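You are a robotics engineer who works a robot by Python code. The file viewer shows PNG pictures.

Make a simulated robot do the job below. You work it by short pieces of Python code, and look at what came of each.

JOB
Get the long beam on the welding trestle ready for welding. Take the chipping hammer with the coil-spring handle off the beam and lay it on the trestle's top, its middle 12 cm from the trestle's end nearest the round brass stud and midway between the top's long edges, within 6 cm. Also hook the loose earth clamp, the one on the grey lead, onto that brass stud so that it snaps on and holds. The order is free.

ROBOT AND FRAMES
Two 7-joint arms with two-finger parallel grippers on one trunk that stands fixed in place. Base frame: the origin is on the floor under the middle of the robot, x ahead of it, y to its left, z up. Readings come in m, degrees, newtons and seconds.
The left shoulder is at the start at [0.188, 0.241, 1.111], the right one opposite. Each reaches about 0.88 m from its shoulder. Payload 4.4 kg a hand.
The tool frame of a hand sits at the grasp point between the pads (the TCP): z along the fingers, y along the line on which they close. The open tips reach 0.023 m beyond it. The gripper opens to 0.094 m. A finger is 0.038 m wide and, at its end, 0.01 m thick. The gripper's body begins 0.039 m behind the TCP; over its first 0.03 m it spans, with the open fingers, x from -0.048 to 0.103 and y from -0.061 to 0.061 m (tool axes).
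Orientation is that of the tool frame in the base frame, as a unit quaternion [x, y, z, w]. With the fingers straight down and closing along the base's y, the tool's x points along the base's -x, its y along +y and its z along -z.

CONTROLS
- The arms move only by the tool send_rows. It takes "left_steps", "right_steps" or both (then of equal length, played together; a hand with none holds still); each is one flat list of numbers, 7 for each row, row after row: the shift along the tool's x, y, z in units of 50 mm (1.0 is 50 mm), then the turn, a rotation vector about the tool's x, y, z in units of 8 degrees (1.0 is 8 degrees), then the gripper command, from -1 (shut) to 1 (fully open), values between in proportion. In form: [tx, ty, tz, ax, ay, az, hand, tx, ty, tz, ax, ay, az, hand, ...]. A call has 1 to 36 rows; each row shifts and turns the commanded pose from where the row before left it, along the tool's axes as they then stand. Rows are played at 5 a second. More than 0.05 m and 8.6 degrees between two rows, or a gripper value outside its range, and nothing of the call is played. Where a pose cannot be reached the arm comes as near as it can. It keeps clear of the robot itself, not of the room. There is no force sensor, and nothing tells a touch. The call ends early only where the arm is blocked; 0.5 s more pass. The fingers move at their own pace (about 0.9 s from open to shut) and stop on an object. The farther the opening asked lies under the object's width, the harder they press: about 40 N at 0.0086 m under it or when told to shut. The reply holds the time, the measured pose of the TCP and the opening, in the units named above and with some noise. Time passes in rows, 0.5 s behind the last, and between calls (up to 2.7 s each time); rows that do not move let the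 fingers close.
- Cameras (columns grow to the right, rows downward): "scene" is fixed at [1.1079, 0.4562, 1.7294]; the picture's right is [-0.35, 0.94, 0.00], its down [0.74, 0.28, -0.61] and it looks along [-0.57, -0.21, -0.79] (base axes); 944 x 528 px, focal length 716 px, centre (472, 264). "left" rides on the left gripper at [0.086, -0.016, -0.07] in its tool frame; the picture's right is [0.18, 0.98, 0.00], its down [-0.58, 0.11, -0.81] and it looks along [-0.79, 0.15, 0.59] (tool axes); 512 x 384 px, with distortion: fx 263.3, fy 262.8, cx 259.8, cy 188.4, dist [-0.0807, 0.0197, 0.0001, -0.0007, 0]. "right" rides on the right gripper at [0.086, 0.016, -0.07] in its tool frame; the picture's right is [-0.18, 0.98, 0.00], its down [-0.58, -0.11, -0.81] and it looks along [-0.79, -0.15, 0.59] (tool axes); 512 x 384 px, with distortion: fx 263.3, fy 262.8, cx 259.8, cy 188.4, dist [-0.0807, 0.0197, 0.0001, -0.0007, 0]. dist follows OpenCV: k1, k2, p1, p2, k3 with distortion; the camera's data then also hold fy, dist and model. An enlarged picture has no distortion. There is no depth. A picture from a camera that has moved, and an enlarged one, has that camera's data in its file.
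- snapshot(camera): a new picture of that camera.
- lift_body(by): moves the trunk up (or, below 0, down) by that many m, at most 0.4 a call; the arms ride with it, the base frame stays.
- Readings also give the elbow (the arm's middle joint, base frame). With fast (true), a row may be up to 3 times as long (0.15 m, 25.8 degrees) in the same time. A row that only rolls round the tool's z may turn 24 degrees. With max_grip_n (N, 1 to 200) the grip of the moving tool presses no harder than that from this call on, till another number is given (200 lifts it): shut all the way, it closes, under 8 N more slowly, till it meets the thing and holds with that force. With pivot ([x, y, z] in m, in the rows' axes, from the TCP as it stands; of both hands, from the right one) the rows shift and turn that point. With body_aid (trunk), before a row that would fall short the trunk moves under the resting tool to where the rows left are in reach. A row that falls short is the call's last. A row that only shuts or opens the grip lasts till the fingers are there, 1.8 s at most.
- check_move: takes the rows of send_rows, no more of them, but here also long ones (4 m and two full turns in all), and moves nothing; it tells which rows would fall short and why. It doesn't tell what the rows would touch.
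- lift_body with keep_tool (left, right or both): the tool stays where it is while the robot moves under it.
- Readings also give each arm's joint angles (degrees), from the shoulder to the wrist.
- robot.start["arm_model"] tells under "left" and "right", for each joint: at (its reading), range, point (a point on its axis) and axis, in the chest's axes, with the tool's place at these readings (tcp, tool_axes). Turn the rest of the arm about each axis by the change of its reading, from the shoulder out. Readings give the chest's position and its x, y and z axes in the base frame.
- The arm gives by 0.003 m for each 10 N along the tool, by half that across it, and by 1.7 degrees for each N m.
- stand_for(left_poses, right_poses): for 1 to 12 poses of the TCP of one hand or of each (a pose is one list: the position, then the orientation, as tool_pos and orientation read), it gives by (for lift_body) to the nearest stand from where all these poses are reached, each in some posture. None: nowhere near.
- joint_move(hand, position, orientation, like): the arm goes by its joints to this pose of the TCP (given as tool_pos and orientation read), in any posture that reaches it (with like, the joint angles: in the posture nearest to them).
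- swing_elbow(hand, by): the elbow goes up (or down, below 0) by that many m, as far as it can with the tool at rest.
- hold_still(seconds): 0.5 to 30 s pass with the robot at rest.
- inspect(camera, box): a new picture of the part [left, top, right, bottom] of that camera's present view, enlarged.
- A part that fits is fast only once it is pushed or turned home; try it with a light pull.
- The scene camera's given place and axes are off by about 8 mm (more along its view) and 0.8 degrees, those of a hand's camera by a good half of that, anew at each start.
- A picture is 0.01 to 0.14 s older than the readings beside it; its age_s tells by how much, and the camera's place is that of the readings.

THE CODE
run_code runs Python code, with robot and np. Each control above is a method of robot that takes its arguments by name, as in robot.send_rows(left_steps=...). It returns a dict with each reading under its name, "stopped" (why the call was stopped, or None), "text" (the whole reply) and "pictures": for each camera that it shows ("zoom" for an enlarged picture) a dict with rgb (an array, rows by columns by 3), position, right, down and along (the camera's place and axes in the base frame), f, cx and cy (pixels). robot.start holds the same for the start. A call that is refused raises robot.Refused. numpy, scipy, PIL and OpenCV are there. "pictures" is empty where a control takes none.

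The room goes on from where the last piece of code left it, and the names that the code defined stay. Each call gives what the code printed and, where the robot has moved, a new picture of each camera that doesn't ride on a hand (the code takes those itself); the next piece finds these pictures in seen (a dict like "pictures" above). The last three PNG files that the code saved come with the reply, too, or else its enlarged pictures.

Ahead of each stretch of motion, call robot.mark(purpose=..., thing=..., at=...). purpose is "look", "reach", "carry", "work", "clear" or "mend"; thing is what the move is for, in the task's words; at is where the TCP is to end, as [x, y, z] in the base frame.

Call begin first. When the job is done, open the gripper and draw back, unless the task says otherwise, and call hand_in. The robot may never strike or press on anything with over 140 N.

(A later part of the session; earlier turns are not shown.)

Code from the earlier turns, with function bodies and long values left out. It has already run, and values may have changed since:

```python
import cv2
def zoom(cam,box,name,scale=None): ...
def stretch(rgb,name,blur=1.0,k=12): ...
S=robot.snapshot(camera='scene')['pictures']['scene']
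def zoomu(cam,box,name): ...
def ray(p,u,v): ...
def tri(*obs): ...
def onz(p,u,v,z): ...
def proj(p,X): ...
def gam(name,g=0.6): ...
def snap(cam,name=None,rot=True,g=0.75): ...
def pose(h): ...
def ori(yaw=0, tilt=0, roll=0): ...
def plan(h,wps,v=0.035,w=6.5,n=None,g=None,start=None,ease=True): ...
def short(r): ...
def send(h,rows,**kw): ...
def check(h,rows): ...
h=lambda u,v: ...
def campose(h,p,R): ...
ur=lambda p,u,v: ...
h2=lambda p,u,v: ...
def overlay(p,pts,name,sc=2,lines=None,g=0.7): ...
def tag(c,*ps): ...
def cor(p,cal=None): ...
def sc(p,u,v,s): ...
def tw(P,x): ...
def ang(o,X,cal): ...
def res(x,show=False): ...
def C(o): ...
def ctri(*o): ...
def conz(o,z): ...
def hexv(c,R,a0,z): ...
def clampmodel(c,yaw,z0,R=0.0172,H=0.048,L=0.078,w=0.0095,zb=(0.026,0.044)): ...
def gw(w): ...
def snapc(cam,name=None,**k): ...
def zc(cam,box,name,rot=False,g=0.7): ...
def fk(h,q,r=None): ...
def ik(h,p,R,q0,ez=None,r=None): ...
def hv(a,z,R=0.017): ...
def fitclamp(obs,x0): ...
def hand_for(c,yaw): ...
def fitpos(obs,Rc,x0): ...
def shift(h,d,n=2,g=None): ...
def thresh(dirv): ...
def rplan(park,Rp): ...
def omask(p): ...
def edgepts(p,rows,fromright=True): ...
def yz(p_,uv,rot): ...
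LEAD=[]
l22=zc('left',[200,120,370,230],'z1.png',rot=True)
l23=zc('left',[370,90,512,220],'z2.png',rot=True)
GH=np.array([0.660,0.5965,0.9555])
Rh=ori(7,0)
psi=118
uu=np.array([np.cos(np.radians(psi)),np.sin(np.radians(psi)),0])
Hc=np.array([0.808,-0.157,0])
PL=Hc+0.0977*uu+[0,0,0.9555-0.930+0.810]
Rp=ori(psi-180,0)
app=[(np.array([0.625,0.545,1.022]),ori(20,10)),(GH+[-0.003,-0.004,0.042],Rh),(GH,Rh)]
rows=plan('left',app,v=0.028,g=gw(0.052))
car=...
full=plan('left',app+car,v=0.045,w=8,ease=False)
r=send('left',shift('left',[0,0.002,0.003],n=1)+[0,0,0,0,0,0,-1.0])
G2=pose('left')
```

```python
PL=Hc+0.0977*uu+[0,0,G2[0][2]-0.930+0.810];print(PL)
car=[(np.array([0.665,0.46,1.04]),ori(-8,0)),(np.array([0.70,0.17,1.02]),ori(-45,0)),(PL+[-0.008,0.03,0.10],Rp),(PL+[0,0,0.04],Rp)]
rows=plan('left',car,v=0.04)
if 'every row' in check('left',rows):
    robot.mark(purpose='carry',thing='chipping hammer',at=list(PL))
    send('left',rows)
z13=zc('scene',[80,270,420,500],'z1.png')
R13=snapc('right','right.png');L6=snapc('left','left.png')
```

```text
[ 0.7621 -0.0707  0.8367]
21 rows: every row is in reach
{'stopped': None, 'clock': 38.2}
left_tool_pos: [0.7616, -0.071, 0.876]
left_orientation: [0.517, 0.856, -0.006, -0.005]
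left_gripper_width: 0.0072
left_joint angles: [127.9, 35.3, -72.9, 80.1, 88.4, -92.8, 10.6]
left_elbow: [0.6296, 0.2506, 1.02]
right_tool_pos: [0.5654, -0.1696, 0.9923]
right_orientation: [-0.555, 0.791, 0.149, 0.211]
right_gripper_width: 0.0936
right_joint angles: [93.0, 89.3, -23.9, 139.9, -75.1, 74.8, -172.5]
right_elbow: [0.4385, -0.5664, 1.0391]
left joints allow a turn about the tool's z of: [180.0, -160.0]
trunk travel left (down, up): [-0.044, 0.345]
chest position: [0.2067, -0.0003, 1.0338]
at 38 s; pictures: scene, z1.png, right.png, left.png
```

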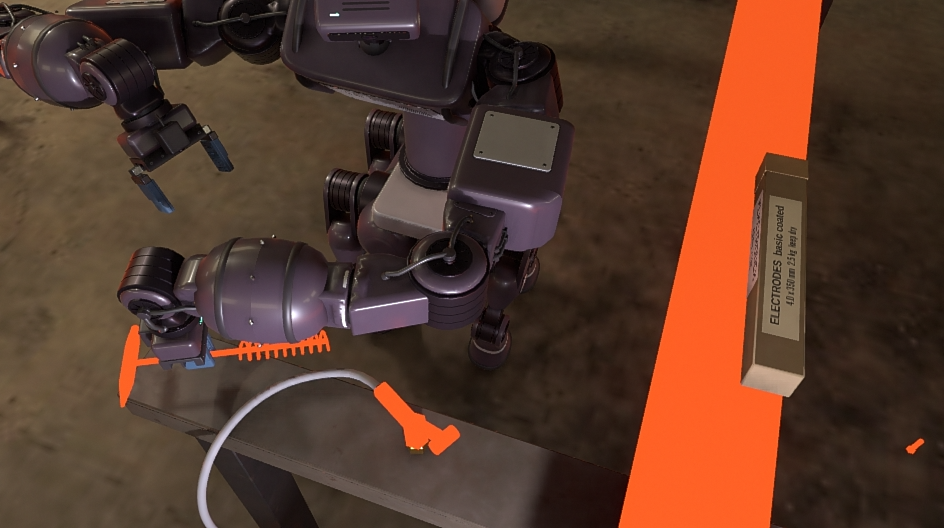

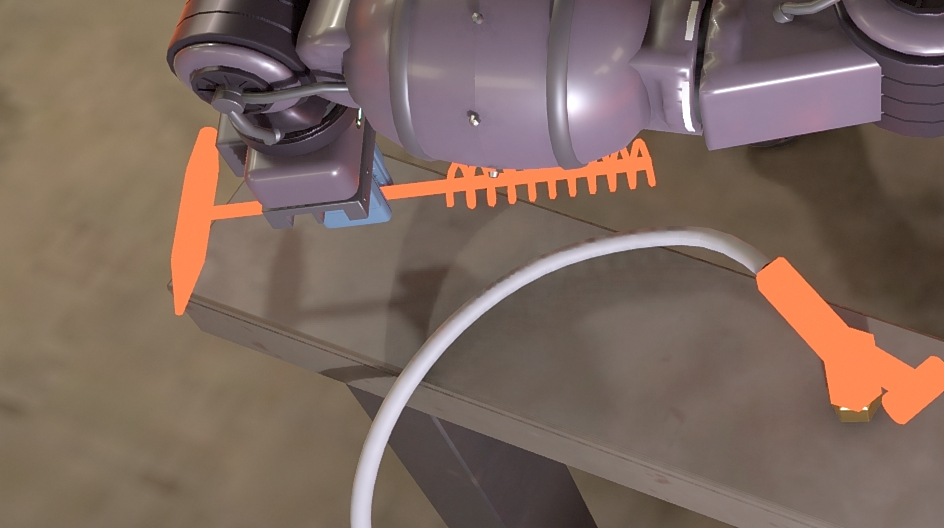

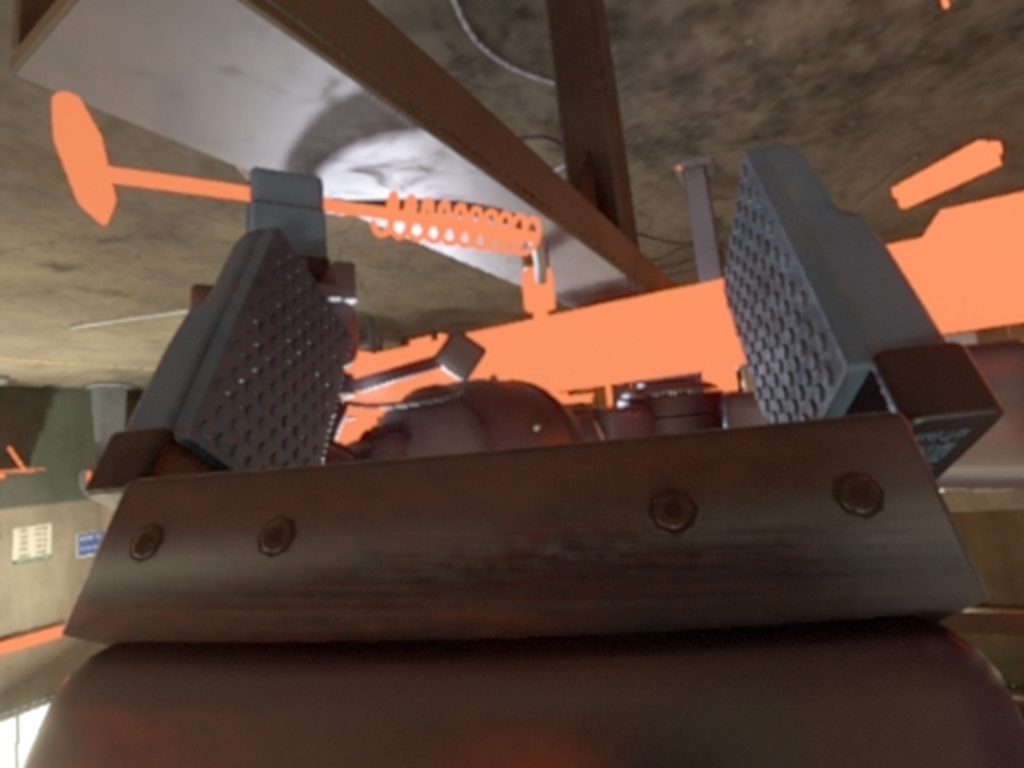

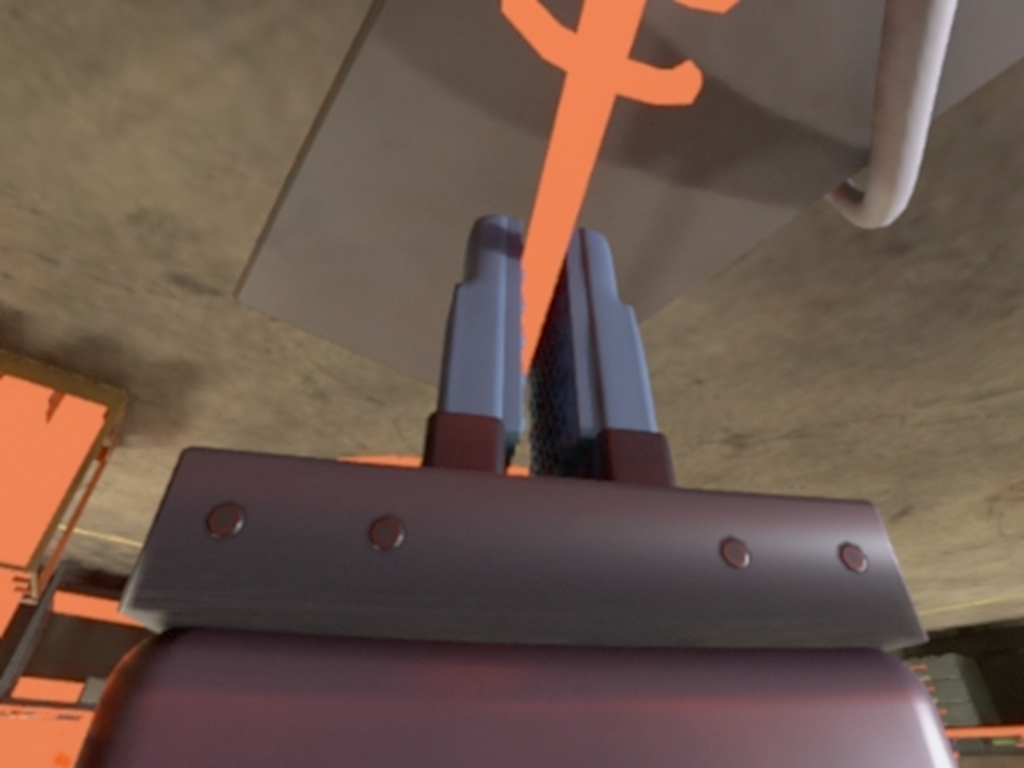

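```python
tA=ctri((z13,208,129),h2(R13,63,96));tB=ctri((z13,179,313),h2(R13,107,223));tE=ctri((z13,648,164),h2(R13,540,235))
print(tA,tB,tE)
z=0.876-0.0125
for nm,uv in [('tipA',(208,129)),('tipB',(179,313)),('head',(195,215)),('head outer',(177,217)),('coil0',(449,187)),('end',(650,164))]: print(nm,conz((z13,*uv),z))
hc=conz((z13,195,215),z);en=conz((z13,650,164),z);ho=conz((z13,177,217),z)
ax=(en-hc)/np.linalg.norm(en-hc);print('len',np.linalg.norm(en-ho),'heading',np.degrees(np.arctan2(ax[1],ax[0])),'middle',(en+ho)/2)
print('lead side gap',[round(float(np.cross(ax,(L-hc)*[1,1,0])[2]),3) for L in LEAD])
```

```text
(array([ 0.7517, -0.1818,  0.866 ]), [0.0009, 0.0009]) (array([ 0.8627, -0.1211,  0.8669]), [0.001, 0.001]) (array([0.679 , 0.0864, 0.8649]), [0.0036, 0.0036])
tipA [ 0.751  -0.1846  0.8635]
tipB [ 0.8621 -0.1245  0.8635]
head [ 0.8049 -0.155   0.8635]
head outer [ 0.8097 -0.1644  0.8635]
coil0 [ 0.7369 -0.0218  0.8635]
end [0.6813 0.0856 0.8635]
len 0.28096872919122196 heading 117.18952894422985 middle [ 0.7455 -0.0394  0.8635]
lead side gap [-0.076, -0.055, -0.037, -0.034, -0.039, -0.047, -0.062, -0.079, -0.098, -0.118]
at 38 s; pictures: none, as the robot has not moved
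```

```python
PL2=np.array([0.7616+0.004,-0.071-0.004,0.8362])
p,R=pose('left')
rows=plan('left',[(PL2+[0,0,0.014],Rp),(PL2,Rp)],n=5)
if 'every row' in check('left',rows):
    robot.mark(purpose='carry',thing='chipping hammer',at=list(PL2))
    send('left',rows)
z14=zc('scene',[80,270,420,500],'z1.png')
r18=zc('right',[10,5,290,135],'z2.png',rot=True);L7=snapc('left','left.png')
```

```text
5 rows: every row is in reach
{'stopped': None, 'clock': 39.4}
left_tool_pos: [0.7647, -0.0749, 0.837]
left_orientation: [0.514, 0.858, 0.003, -0.003]
left_gripper_width: 0.0072
left_joint angles: [125.2, 33.8, -74.4, 79.1, 84.9, -90.3, 10.9]
left_elbow: [0.6314, 0.2456, 1.0019]
right_tool_pos: [0.5653, -0.1696, 0.9924]
right_orientation: [-0.555, 0.791, 0.149, 0.211]
right_gripper_width: 0.0936
right_joint angles: [93.0, 89.3, -23.8, 139.9, -75.1, 74.8, -172.4]
right_elbow: [0.4385, -0.5664, 1.0391]
left joints allow a turn about the tool's z of: [180.0, -160.0]
trunk travel left (down, up): [-0.044, 0.345]
chest position: [0.2066, -0.0004, 1.0338]
at 39 s; pictures: scene, z1.png, z2.png, left.png
```

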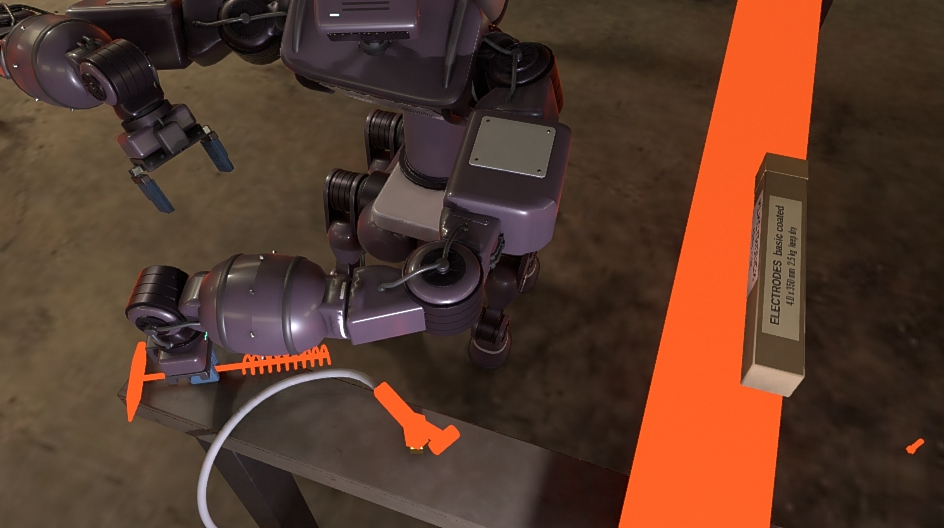

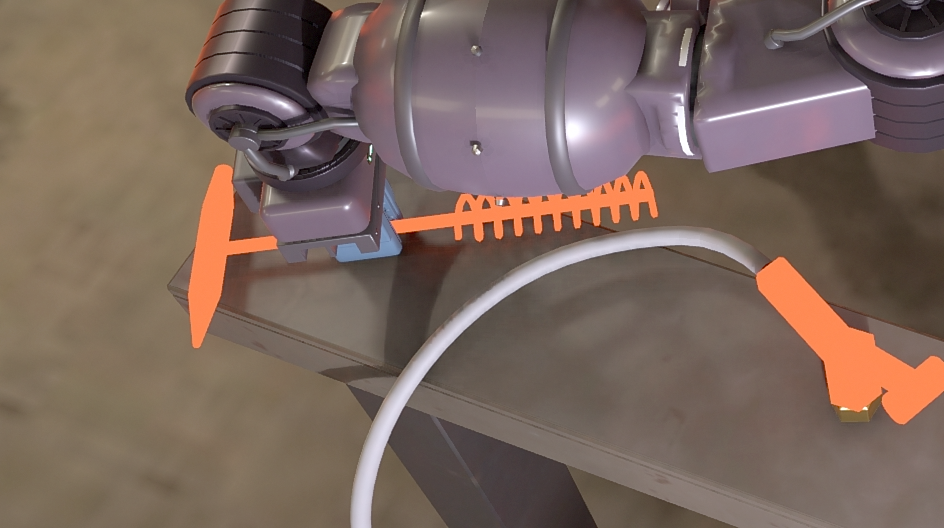

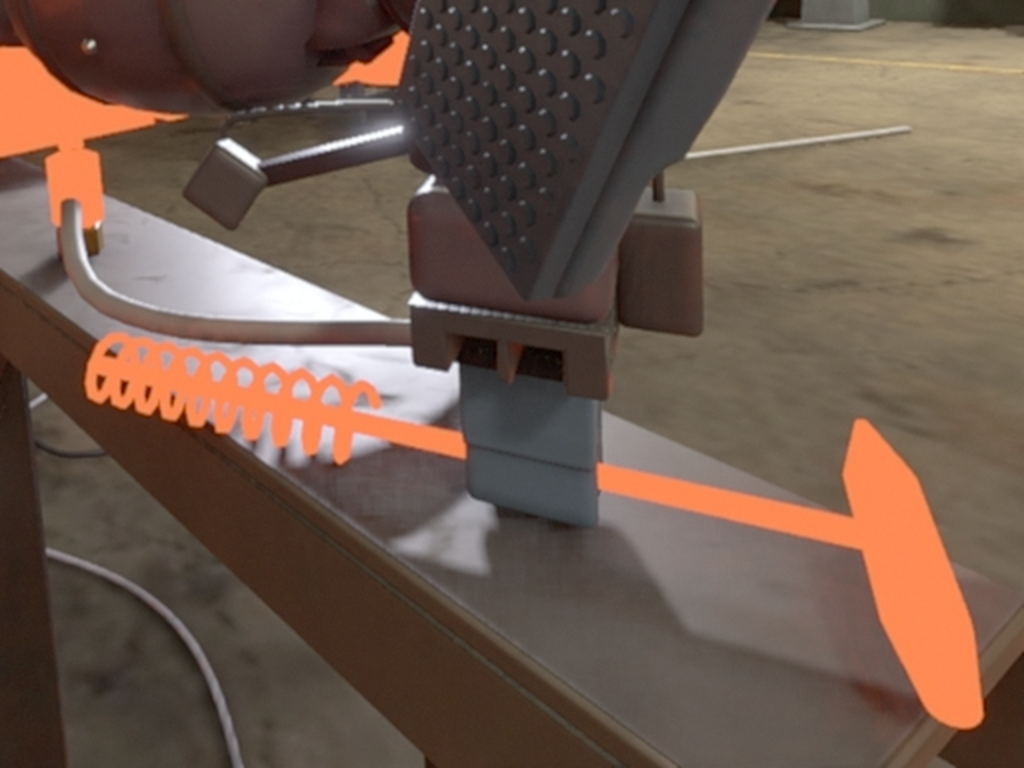

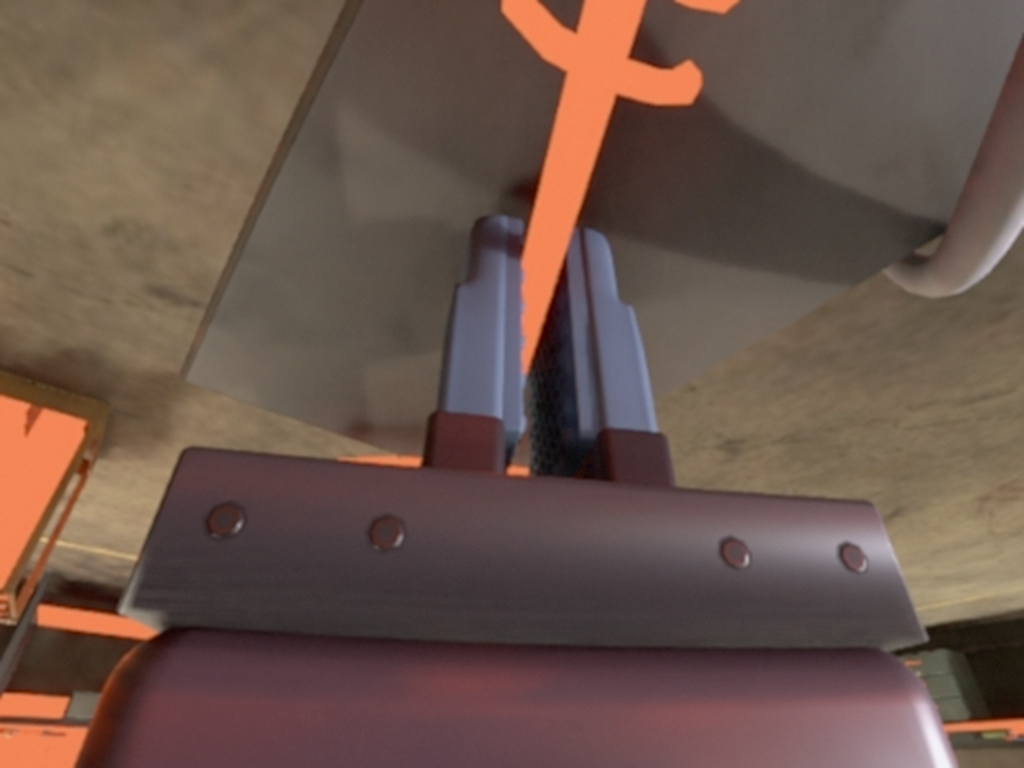

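```python
p,R=pose('left')
end=np.array([0.61,0.20,1.06])
rows=[0,0,0,0,0,0,gw(0.05)]+plan('left',[(p+[0,0,0.06],R),(p+[-0.04,0.07,0.15],ori(-55,0)),(end,ori(-35,0))],v=0.038,g=gw(0.05))
n=len(rows)//7
for i in range(4,n): rows[7*i+6]=1.0
if 'every row' in check('left',rows):
    robot.mark(purpose='clear',thing='chipping hammer',at=list(end))
    send('left',rows)
z15=zc('scene',[90,290,480,510],'z1.png')
r19=zc('right',[10,5,290,170],'z2.png',rot=True)
```

```text
14 rows: every row is in reach
{'stopped': None, 'clock': 43.3}
left_tool_pos: [0.6068, 0.2022, 1.0578]
left_orientation: [0.301, 0.953, -0.001, 0.003]
left_gripper_width: 0.0936
left_joint angles: [135.9, 84.7, -61.4, 123.8, 114.5, -103.0, 39.2]
left_elbow: [0.491, 0.516, 1.1309]
right_tool_pos: [0.5655, -0.1694, 0.9921]
right_orientation: [-0.555, 0.791, 0.149, 0.21]
right_gripper_width: 0.0936
right_joint angles: [93.1, 89.3, -23.8, 139.9, -75.1, 74.8, -172.4]
right_elbow: [0.439, -0.5612, 1.0371]
left joints allow a turn about the tool's z of: [210.0, -130.0]
trunk travel left (down, up): [-0.044, 0.345]
chest position: [0.2069, -0.0004, 1.0334]
at 43 s; pictures: scene, z1.png, z2.png
```

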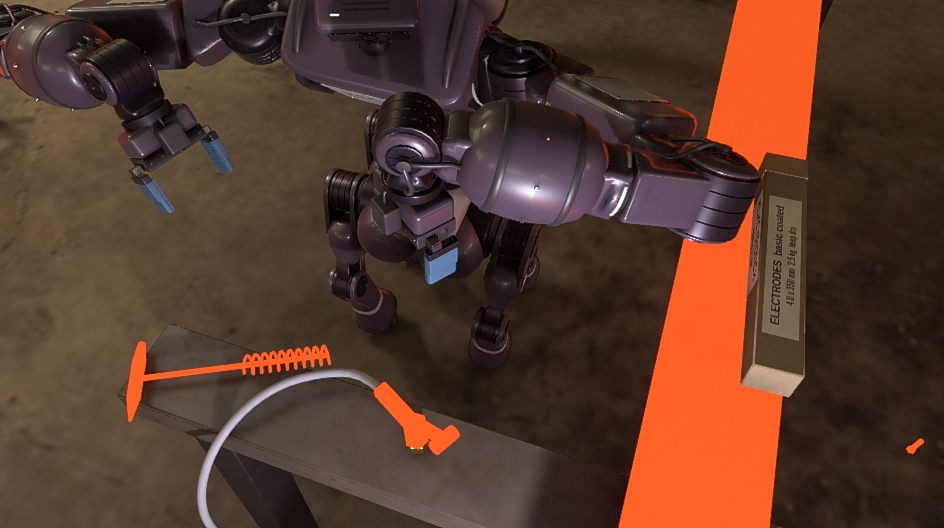

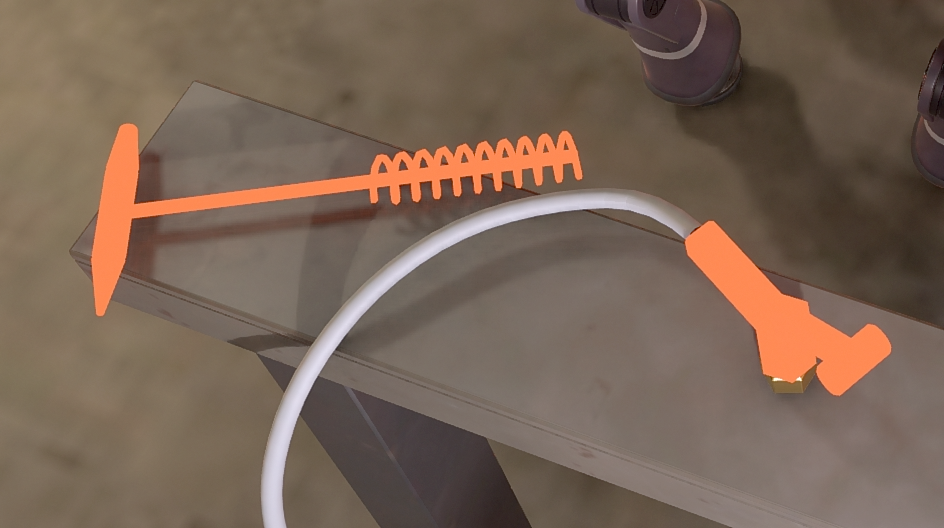

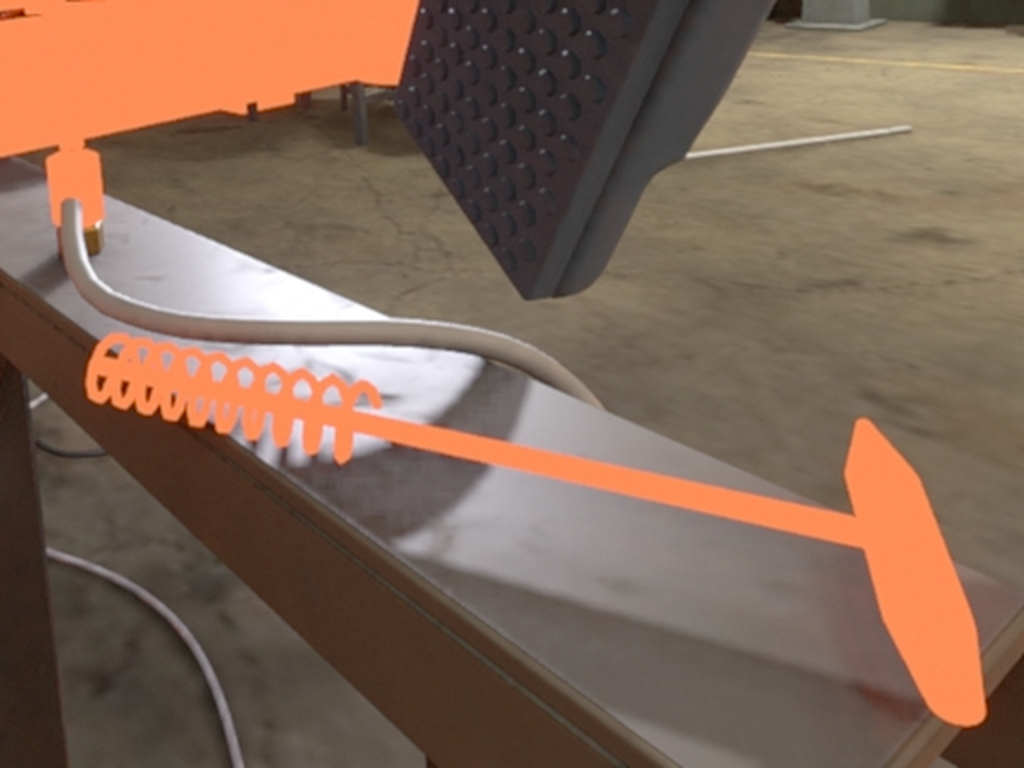

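```python
z=0.824
ho=conz((z15,98,213),z);en=conz((z15,577,156),z);mid=(ho+en)/2
c1,c2=conz((z15,195,81),0.81),conz((z15,71,251),0.81)
tg=(c1+c2)/2+[0,0.12,0]
print('middle',mid,'target',tg,'off',np.linalg.norm((mid-tg)[:2]))
Sf=snapc('scene')
for nm,(a0,a1,b0,b1) in {'box':(300,400,735,810)}.items():
    f=lambda p:cv2.cvtColor(p['rgb'],cv2.COLOR_RGB2GRAY).astype(np.float32)[a0:a1,b0:b1]
    print(nm,cv2.phaseCorrelate(f(S),f(Sf)))
L8=snapc('left','left.png')
```

```text
middle [ 0.7468 -0.0439  0.824 ] target [ 0.7707 -0.0576  0.81  ] off 0.02754121047982778
box ((0.517076064911727, 0.010718929204429628), 0.9992641700744629)
at 43 s; pictures: left.png
```

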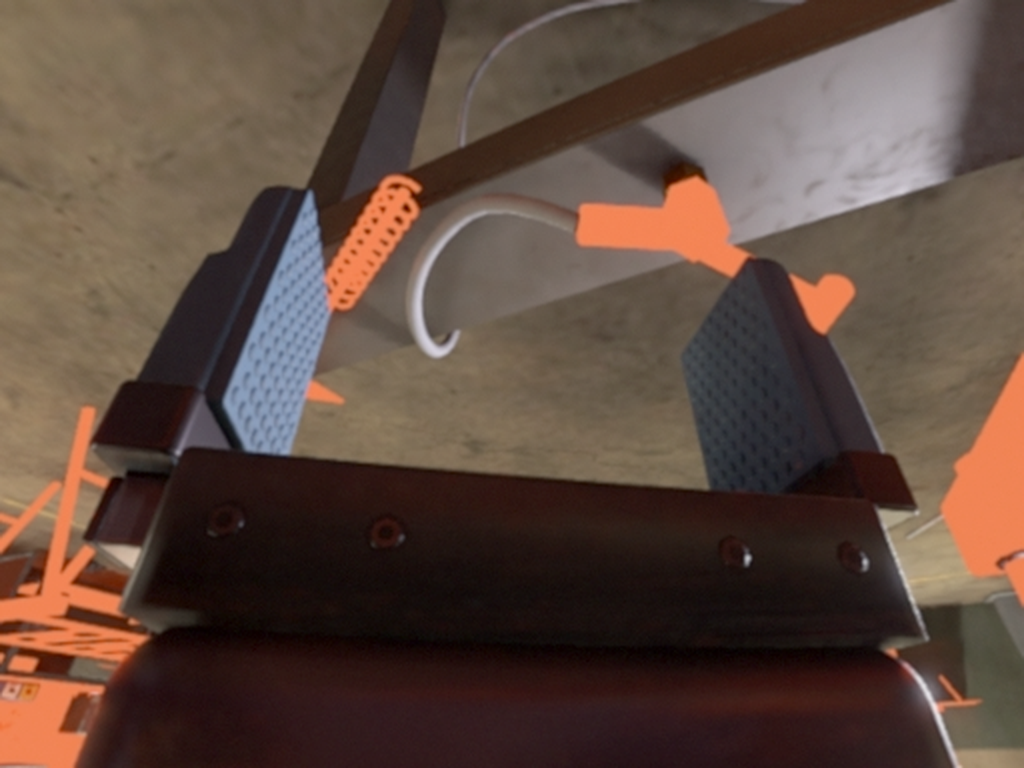

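Request:
hand_in()

```text
Handed in.
```

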